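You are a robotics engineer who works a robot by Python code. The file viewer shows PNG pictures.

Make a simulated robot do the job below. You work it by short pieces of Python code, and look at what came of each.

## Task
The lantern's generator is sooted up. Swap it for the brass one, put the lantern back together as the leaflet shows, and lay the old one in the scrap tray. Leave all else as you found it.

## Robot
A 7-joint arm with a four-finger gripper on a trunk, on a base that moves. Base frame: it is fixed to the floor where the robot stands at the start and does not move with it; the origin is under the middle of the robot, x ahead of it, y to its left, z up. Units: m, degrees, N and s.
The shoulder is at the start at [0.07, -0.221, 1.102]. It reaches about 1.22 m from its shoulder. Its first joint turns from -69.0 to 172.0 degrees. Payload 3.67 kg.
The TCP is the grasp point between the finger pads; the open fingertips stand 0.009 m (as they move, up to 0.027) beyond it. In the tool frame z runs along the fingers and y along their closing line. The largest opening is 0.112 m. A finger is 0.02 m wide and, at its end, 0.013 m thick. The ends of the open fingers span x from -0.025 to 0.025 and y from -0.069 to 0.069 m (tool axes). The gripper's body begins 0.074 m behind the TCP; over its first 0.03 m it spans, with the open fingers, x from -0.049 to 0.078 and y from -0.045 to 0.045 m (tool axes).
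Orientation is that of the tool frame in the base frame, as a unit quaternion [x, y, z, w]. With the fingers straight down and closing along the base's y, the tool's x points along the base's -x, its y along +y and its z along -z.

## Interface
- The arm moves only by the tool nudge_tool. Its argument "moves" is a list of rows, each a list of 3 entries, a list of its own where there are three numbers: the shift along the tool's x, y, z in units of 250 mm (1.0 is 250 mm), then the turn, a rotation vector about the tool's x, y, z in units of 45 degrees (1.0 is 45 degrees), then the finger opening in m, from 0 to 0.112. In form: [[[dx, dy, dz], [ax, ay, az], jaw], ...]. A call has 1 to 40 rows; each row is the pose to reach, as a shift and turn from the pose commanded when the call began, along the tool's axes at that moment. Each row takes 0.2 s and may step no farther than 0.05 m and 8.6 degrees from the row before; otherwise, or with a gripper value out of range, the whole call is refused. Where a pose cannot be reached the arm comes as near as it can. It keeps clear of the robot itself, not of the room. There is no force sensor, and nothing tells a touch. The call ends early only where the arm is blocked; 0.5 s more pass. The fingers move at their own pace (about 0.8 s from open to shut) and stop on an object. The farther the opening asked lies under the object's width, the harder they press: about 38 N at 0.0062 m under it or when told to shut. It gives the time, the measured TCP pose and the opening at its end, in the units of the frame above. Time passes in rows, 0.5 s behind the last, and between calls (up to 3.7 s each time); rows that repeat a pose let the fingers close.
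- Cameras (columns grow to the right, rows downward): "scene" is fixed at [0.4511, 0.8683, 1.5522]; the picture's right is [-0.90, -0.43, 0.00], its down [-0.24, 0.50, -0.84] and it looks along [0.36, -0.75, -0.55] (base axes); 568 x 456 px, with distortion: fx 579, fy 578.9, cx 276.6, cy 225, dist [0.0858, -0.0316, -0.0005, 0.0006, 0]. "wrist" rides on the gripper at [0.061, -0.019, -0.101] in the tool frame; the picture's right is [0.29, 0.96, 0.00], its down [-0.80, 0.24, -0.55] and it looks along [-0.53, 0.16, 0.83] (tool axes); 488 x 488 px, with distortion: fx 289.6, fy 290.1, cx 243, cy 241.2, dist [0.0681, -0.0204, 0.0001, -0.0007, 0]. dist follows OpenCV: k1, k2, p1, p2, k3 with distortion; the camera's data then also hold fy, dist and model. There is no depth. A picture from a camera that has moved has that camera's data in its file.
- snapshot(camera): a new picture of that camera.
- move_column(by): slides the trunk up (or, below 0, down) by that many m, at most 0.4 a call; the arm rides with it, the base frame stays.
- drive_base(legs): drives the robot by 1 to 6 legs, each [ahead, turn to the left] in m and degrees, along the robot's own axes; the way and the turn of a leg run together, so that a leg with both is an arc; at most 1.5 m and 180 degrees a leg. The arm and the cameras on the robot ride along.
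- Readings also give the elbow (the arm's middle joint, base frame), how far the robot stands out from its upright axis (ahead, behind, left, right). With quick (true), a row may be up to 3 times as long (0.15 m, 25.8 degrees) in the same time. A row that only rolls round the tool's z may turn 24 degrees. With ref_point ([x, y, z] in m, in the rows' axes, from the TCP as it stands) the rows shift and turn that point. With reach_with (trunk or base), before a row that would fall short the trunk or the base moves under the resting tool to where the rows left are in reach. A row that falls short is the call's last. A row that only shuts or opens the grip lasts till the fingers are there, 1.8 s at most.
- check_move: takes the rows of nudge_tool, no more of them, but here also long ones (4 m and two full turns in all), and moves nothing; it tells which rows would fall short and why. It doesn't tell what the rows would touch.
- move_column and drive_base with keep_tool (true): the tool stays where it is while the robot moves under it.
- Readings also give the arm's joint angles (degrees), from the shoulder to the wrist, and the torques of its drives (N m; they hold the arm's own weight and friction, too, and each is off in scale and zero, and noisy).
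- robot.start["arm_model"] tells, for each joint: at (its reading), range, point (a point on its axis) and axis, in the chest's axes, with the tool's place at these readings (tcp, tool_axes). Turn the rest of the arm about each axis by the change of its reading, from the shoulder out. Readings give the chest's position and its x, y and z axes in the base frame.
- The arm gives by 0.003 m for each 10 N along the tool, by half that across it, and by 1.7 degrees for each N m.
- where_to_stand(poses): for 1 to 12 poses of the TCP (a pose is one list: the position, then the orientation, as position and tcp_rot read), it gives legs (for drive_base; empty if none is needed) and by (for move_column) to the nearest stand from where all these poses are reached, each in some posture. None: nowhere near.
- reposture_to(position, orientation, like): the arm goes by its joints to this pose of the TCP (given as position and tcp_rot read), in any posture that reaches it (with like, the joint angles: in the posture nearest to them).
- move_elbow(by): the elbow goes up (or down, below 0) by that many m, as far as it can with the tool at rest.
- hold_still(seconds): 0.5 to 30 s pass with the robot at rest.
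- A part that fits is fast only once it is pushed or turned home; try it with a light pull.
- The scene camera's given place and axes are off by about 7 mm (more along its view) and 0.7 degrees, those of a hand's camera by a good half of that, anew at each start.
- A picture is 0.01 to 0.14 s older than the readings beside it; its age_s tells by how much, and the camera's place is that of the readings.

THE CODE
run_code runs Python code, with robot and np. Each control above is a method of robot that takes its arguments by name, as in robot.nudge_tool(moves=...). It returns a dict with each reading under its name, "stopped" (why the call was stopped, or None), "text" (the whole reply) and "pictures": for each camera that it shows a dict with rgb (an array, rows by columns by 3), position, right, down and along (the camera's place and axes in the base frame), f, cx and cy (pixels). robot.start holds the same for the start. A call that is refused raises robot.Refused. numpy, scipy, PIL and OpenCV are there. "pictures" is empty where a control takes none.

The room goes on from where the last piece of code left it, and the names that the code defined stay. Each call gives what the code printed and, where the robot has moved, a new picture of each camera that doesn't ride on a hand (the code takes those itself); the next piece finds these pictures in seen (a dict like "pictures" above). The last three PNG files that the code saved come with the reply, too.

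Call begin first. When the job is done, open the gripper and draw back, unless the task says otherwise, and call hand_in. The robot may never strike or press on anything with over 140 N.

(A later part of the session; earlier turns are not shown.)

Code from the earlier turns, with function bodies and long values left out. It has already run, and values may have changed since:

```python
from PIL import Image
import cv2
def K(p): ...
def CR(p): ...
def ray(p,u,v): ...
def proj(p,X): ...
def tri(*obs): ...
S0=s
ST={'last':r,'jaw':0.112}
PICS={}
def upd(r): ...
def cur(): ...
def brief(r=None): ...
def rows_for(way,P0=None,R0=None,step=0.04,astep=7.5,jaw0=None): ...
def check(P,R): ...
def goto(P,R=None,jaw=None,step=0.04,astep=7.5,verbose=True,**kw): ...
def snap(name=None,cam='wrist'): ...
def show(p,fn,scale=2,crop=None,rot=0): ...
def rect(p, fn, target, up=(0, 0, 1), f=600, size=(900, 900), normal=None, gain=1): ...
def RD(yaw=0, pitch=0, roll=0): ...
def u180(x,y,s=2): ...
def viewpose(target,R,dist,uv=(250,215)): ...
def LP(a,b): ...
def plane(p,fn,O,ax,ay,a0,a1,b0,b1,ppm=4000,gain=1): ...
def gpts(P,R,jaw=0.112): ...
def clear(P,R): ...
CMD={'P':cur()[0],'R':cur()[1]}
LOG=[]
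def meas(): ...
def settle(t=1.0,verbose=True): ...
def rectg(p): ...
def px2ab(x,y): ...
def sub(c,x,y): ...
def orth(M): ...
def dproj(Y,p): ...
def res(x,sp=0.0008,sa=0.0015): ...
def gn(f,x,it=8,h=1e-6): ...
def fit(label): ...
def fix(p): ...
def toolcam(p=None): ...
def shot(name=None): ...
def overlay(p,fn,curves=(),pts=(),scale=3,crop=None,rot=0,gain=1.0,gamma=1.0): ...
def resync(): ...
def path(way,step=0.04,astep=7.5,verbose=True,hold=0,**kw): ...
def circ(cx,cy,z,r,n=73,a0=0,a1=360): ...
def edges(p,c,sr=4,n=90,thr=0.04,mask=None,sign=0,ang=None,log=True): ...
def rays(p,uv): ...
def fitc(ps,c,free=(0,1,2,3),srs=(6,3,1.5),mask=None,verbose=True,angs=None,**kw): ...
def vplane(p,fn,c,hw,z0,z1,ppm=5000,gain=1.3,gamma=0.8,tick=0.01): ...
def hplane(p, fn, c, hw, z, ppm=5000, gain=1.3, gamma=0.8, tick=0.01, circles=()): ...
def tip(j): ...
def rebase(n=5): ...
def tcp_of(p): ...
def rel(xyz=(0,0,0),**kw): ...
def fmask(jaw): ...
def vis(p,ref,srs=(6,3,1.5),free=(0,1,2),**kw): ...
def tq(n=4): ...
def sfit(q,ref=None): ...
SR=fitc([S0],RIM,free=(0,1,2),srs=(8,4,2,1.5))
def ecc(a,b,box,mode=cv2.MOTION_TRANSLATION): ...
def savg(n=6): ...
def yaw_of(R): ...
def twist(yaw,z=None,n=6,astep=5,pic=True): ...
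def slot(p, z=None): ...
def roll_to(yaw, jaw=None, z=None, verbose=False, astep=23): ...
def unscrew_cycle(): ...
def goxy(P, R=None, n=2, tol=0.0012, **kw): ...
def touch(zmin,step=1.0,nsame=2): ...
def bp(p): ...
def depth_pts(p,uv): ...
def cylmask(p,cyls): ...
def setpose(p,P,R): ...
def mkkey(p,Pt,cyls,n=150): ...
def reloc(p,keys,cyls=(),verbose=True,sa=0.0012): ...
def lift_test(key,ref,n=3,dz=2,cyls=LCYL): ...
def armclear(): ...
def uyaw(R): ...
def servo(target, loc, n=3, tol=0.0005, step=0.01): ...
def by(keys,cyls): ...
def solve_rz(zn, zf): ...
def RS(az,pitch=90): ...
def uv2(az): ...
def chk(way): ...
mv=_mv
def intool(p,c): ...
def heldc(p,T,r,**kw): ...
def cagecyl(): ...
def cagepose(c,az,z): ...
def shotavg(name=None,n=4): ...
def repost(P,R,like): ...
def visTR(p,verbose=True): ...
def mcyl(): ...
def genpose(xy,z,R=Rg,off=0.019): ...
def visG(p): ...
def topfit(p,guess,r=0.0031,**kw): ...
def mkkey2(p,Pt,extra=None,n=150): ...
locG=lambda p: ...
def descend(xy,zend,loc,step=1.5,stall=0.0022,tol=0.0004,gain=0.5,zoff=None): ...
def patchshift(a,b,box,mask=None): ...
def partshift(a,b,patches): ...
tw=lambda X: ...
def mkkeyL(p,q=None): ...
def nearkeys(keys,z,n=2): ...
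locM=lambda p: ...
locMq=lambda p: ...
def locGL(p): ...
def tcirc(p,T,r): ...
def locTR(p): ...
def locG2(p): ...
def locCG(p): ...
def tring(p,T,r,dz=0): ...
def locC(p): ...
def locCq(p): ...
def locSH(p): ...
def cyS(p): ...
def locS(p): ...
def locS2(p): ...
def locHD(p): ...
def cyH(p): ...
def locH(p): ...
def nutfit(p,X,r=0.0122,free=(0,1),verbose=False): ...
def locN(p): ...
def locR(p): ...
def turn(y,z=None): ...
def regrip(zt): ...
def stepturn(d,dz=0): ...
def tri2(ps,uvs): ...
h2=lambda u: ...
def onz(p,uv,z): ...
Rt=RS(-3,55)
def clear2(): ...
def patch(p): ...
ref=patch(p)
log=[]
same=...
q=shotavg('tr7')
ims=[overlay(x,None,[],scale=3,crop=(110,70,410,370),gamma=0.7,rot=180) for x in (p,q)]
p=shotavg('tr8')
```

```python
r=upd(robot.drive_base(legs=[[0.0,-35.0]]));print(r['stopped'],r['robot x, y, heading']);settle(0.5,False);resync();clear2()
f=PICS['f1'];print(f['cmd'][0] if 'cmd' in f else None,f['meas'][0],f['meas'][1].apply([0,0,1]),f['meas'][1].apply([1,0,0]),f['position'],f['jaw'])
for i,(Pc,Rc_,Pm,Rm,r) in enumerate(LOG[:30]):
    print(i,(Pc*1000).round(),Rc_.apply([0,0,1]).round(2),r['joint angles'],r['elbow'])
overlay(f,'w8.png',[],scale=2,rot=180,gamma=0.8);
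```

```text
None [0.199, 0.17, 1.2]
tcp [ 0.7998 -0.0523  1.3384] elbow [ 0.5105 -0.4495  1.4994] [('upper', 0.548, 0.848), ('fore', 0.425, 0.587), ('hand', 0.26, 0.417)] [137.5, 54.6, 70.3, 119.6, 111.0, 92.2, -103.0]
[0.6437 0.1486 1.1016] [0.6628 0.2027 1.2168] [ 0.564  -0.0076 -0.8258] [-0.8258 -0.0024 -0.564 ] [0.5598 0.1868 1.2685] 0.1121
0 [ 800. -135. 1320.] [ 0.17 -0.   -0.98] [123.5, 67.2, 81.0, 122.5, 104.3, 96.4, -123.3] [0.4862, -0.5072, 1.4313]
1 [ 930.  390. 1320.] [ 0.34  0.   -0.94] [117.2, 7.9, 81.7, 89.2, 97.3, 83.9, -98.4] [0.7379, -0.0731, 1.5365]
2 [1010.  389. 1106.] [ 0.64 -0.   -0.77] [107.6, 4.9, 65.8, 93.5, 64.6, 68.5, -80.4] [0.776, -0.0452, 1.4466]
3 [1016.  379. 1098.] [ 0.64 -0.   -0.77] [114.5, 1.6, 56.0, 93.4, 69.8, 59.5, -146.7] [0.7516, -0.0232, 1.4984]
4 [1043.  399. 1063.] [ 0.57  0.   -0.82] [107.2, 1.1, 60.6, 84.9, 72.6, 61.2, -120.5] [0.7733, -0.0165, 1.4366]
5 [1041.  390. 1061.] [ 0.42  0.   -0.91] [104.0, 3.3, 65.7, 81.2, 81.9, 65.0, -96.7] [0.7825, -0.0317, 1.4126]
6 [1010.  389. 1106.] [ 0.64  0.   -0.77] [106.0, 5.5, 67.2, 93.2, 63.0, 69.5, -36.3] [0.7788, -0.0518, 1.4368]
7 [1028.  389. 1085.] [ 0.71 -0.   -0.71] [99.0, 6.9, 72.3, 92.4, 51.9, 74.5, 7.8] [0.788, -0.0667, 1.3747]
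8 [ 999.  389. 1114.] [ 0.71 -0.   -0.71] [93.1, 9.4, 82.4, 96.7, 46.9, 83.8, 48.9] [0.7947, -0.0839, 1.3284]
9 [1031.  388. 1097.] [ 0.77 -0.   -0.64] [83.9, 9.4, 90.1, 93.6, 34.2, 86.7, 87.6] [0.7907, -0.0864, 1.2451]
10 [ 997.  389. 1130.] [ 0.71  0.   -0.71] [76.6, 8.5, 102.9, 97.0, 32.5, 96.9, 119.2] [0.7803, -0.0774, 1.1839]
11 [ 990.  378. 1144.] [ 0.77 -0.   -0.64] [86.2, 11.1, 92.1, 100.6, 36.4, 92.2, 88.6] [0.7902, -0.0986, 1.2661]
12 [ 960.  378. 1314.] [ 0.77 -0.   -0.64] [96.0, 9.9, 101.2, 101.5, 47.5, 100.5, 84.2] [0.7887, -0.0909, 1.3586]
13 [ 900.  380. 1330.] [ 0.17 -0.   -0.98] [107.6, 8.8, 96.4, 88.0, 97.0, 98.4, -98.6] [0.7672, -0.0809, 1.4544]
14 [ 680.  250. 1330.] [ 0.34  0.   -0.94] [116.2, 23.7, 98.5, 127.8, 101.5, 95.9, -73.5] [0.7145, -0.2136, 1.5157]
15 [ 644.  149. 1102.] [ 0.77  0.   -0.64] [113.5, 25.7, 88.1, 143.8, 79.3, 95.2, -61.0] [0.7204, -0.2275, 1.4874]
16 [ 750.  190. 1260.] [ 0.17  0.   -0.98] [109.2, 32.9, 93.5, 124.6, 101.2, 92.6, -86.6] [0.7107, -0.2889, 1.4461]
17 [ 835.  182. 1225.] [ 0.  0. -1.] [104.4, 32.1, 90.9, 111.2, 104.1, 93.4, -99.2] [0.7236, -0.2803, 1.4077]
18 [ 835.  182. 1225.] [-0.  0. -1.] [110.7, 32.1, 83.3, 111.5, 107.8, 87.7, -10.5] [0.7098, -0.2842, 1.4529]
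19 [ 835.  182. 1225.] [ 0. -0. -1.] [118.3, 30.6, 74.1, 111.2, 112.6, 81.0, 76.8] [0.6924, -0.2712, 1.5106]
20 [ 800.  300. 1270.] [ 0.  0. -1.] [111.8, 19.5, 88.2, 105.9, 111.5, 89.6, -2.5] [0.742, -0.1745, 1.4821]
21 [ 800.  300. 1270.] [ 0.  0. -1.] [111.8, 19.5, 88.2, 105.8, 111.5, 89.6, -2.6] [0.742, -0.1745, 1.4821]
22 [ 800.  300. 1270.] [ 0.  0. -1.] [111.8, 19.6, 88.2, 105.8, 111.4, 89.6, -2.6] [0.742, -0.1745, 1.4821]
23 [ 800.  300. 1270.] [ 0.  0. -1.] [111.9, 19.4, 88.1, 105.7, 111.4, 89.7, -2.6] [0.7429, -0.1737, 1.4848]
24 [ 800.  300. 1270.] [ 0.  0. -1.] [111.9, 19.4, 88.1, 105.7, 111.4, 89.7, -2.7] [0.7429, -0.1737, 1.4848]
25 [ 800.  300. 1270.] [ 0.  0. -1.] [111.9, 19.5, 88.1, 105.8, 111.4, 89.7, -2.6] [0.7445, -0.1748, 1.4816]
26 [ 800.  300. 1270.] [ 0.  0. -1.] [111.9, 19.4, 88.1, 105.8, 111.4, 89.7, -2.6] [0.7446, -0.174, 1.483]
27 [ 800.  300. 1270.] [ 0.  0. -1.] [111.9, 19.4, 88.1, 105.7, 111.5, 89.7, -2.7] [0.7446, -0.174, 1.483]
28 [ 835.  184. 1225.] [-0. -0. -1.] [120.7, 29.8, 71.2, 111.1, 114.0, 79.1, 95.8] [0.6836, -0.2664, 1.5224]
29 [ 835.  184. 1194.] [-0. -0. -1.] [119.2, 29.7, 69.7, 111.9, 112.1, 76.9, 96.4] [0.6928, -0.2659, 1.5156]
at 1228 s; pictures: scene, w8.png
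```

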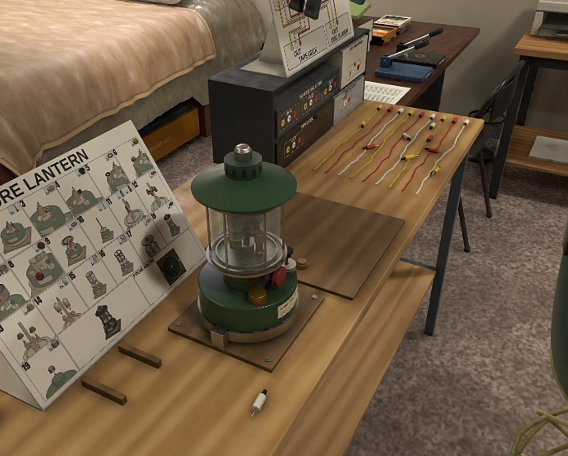

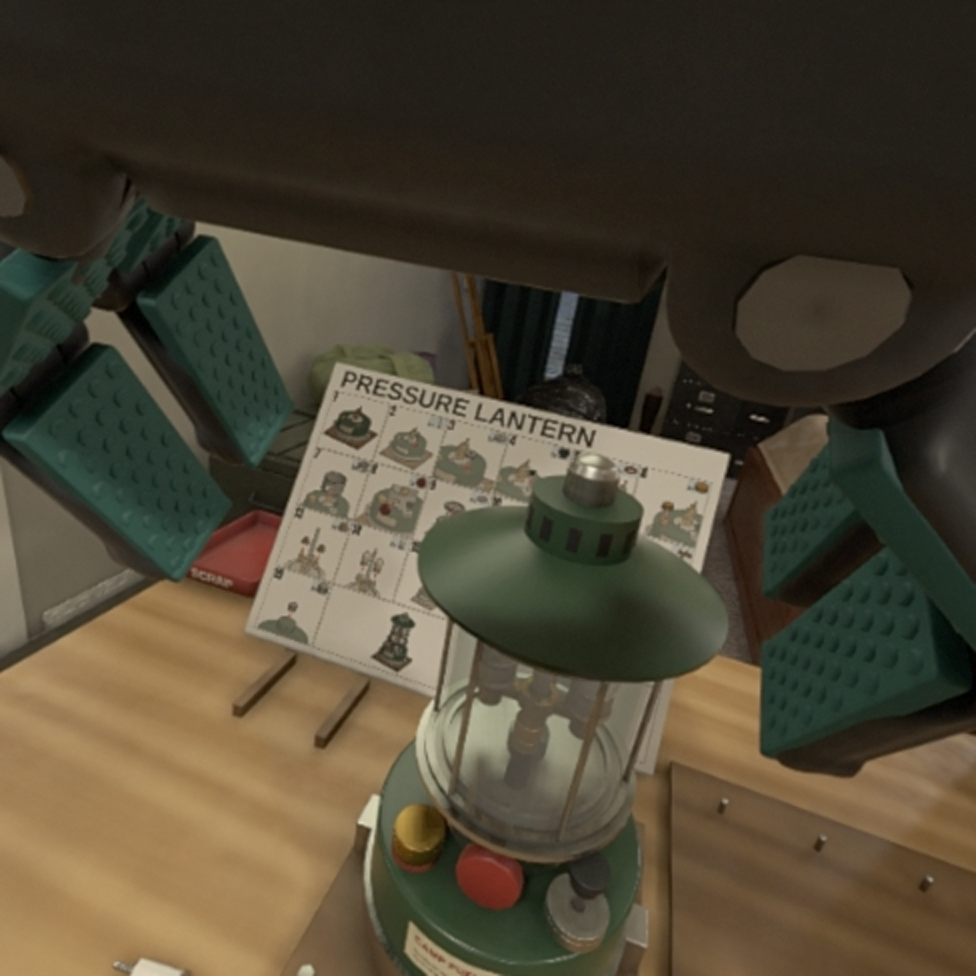

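```python
w=[([0.72,0.20,1.33],RD(0,15)),([0.675,0.205,1.235],RD(-0.5,30))]
chk(w)
for P_,R_ in w: mv(P_,R_,step=0.03,verbose=False)
settle(0.6,False);clear2()
p=shotavg('fin')
a=overlay(p,None,[],scale=4,rot=180,crop=(110,0,310,280),gamma=0.7);b=overlay(PICS['f1'],None,[],scale=4,rot=180,crop=(110,0,310,280),gamma=0.7)
Image.fromarray(np.hstack([a,b])).save('w.png')
mv([0.64,0.22,1.33],RD(0,10),step=0.03);settle(1.0,False)
s_=savg(5);A=s_['rgb'].astype(float);B=S0['rgb'].astype(float);A*=np.median(B)/np.median(A)
D=np.clip(np.abs(cv2.GaussianBlur(A-B,(0,0),0.8))*4,0,255)
Image.fromarray(np.hstack([np.clip(A,0,255),B,D]).astype(np.uint8)).save('w2.png');print('hood z',sfit(s_,SR))
```

```text
every row is in reach
tcp [0.6759 0.2037 1.2366] elbow [ 0.604  -0.2382  1.6157] [('upper', 0.526, 0.779), ('fore', 0.343, 0.656), ('hand', 0.137, 0.483)] [138.0, 25.9, 73.1, 138.9, 94.5, 72.5, -68.8]
cmd [0.64 0.22 1.33] err mm [-0.4 -1.4  1.2] deg [ 0.21 -0.21  0.25] open 0.1118 J6,7 [80.0, -85.5] tq [28.13, -1.01, 13.22, -12.81, 0.16, 0.44, -0.25]
hood z 1126.2644951748682
at 1235 s; pictures: scene, w.png, w2.png
```

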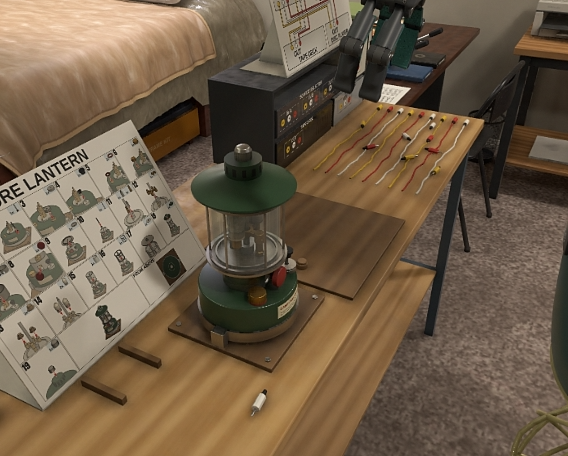

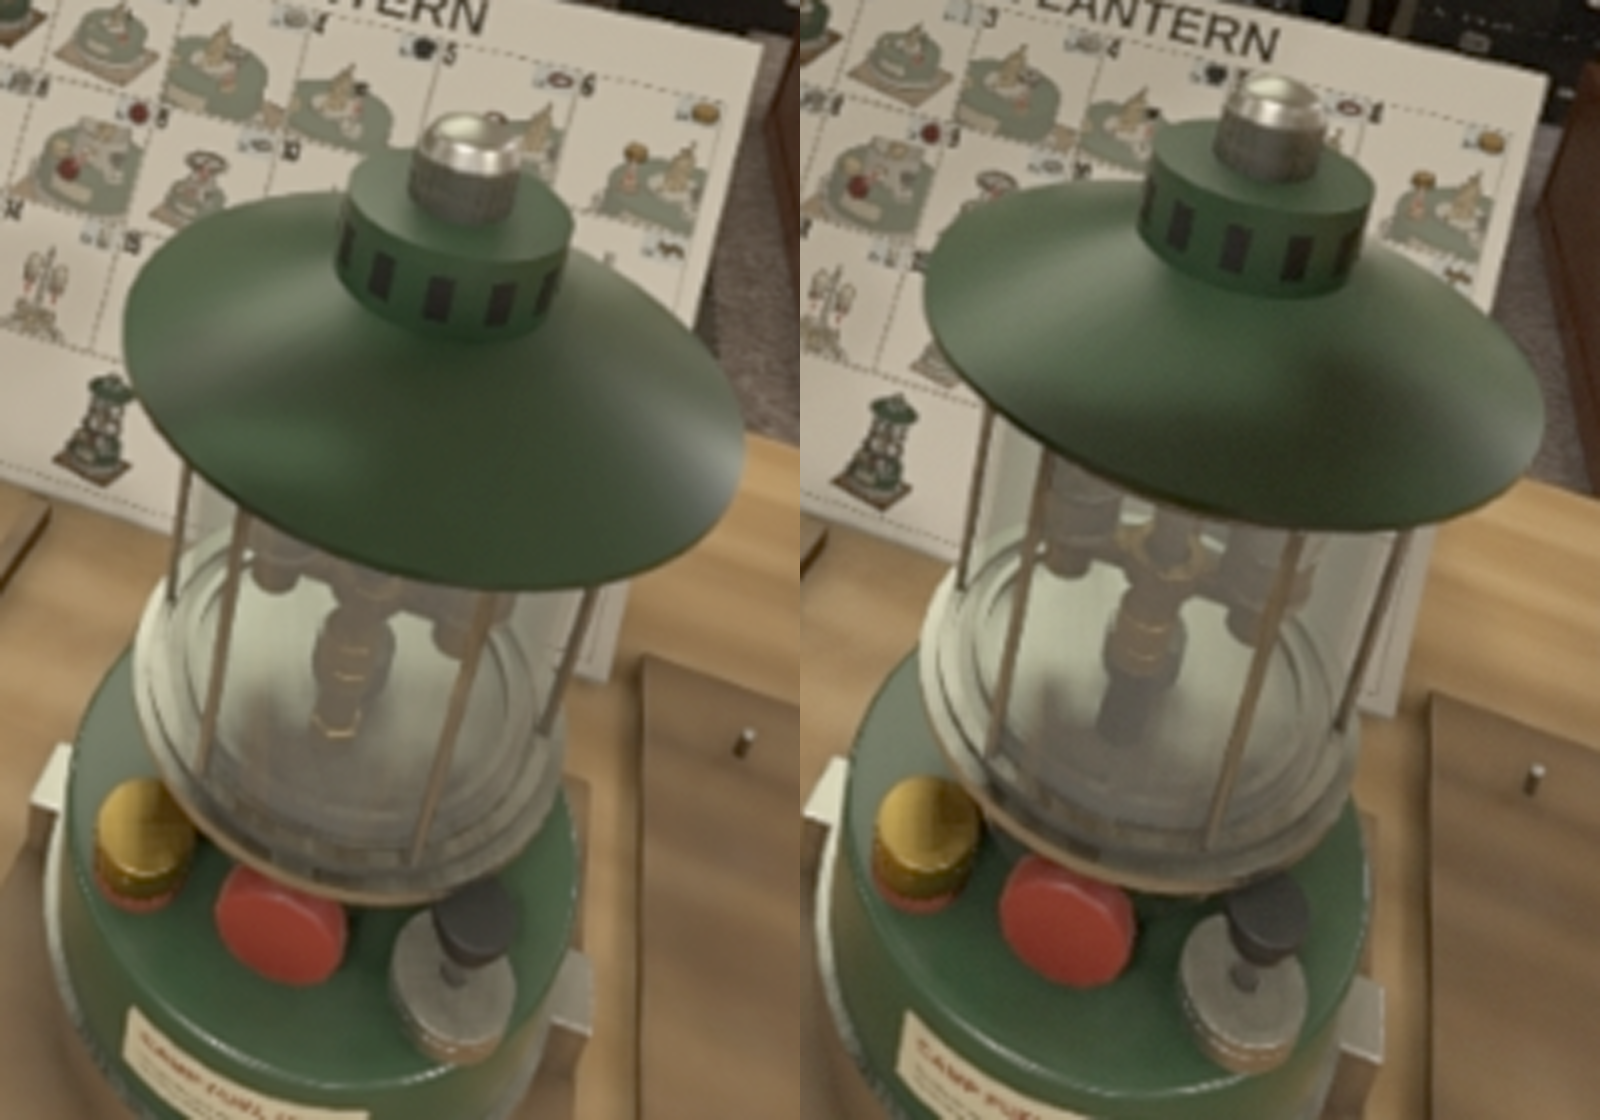

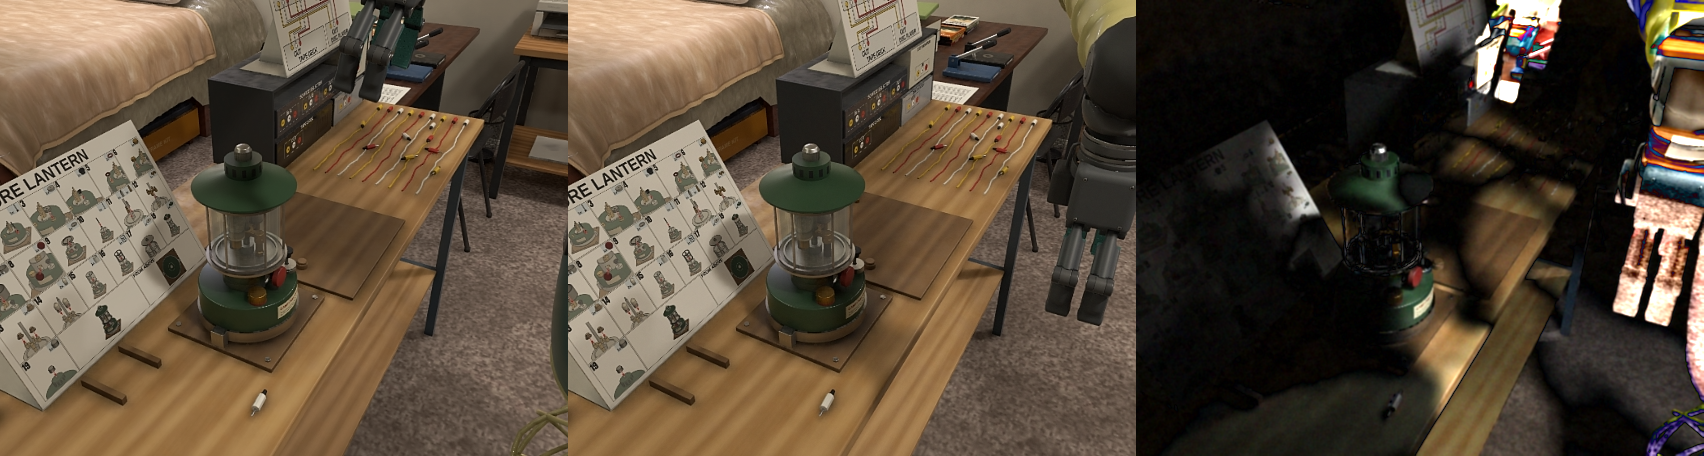

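Request:
hand_in()

```text
Handed in.
```

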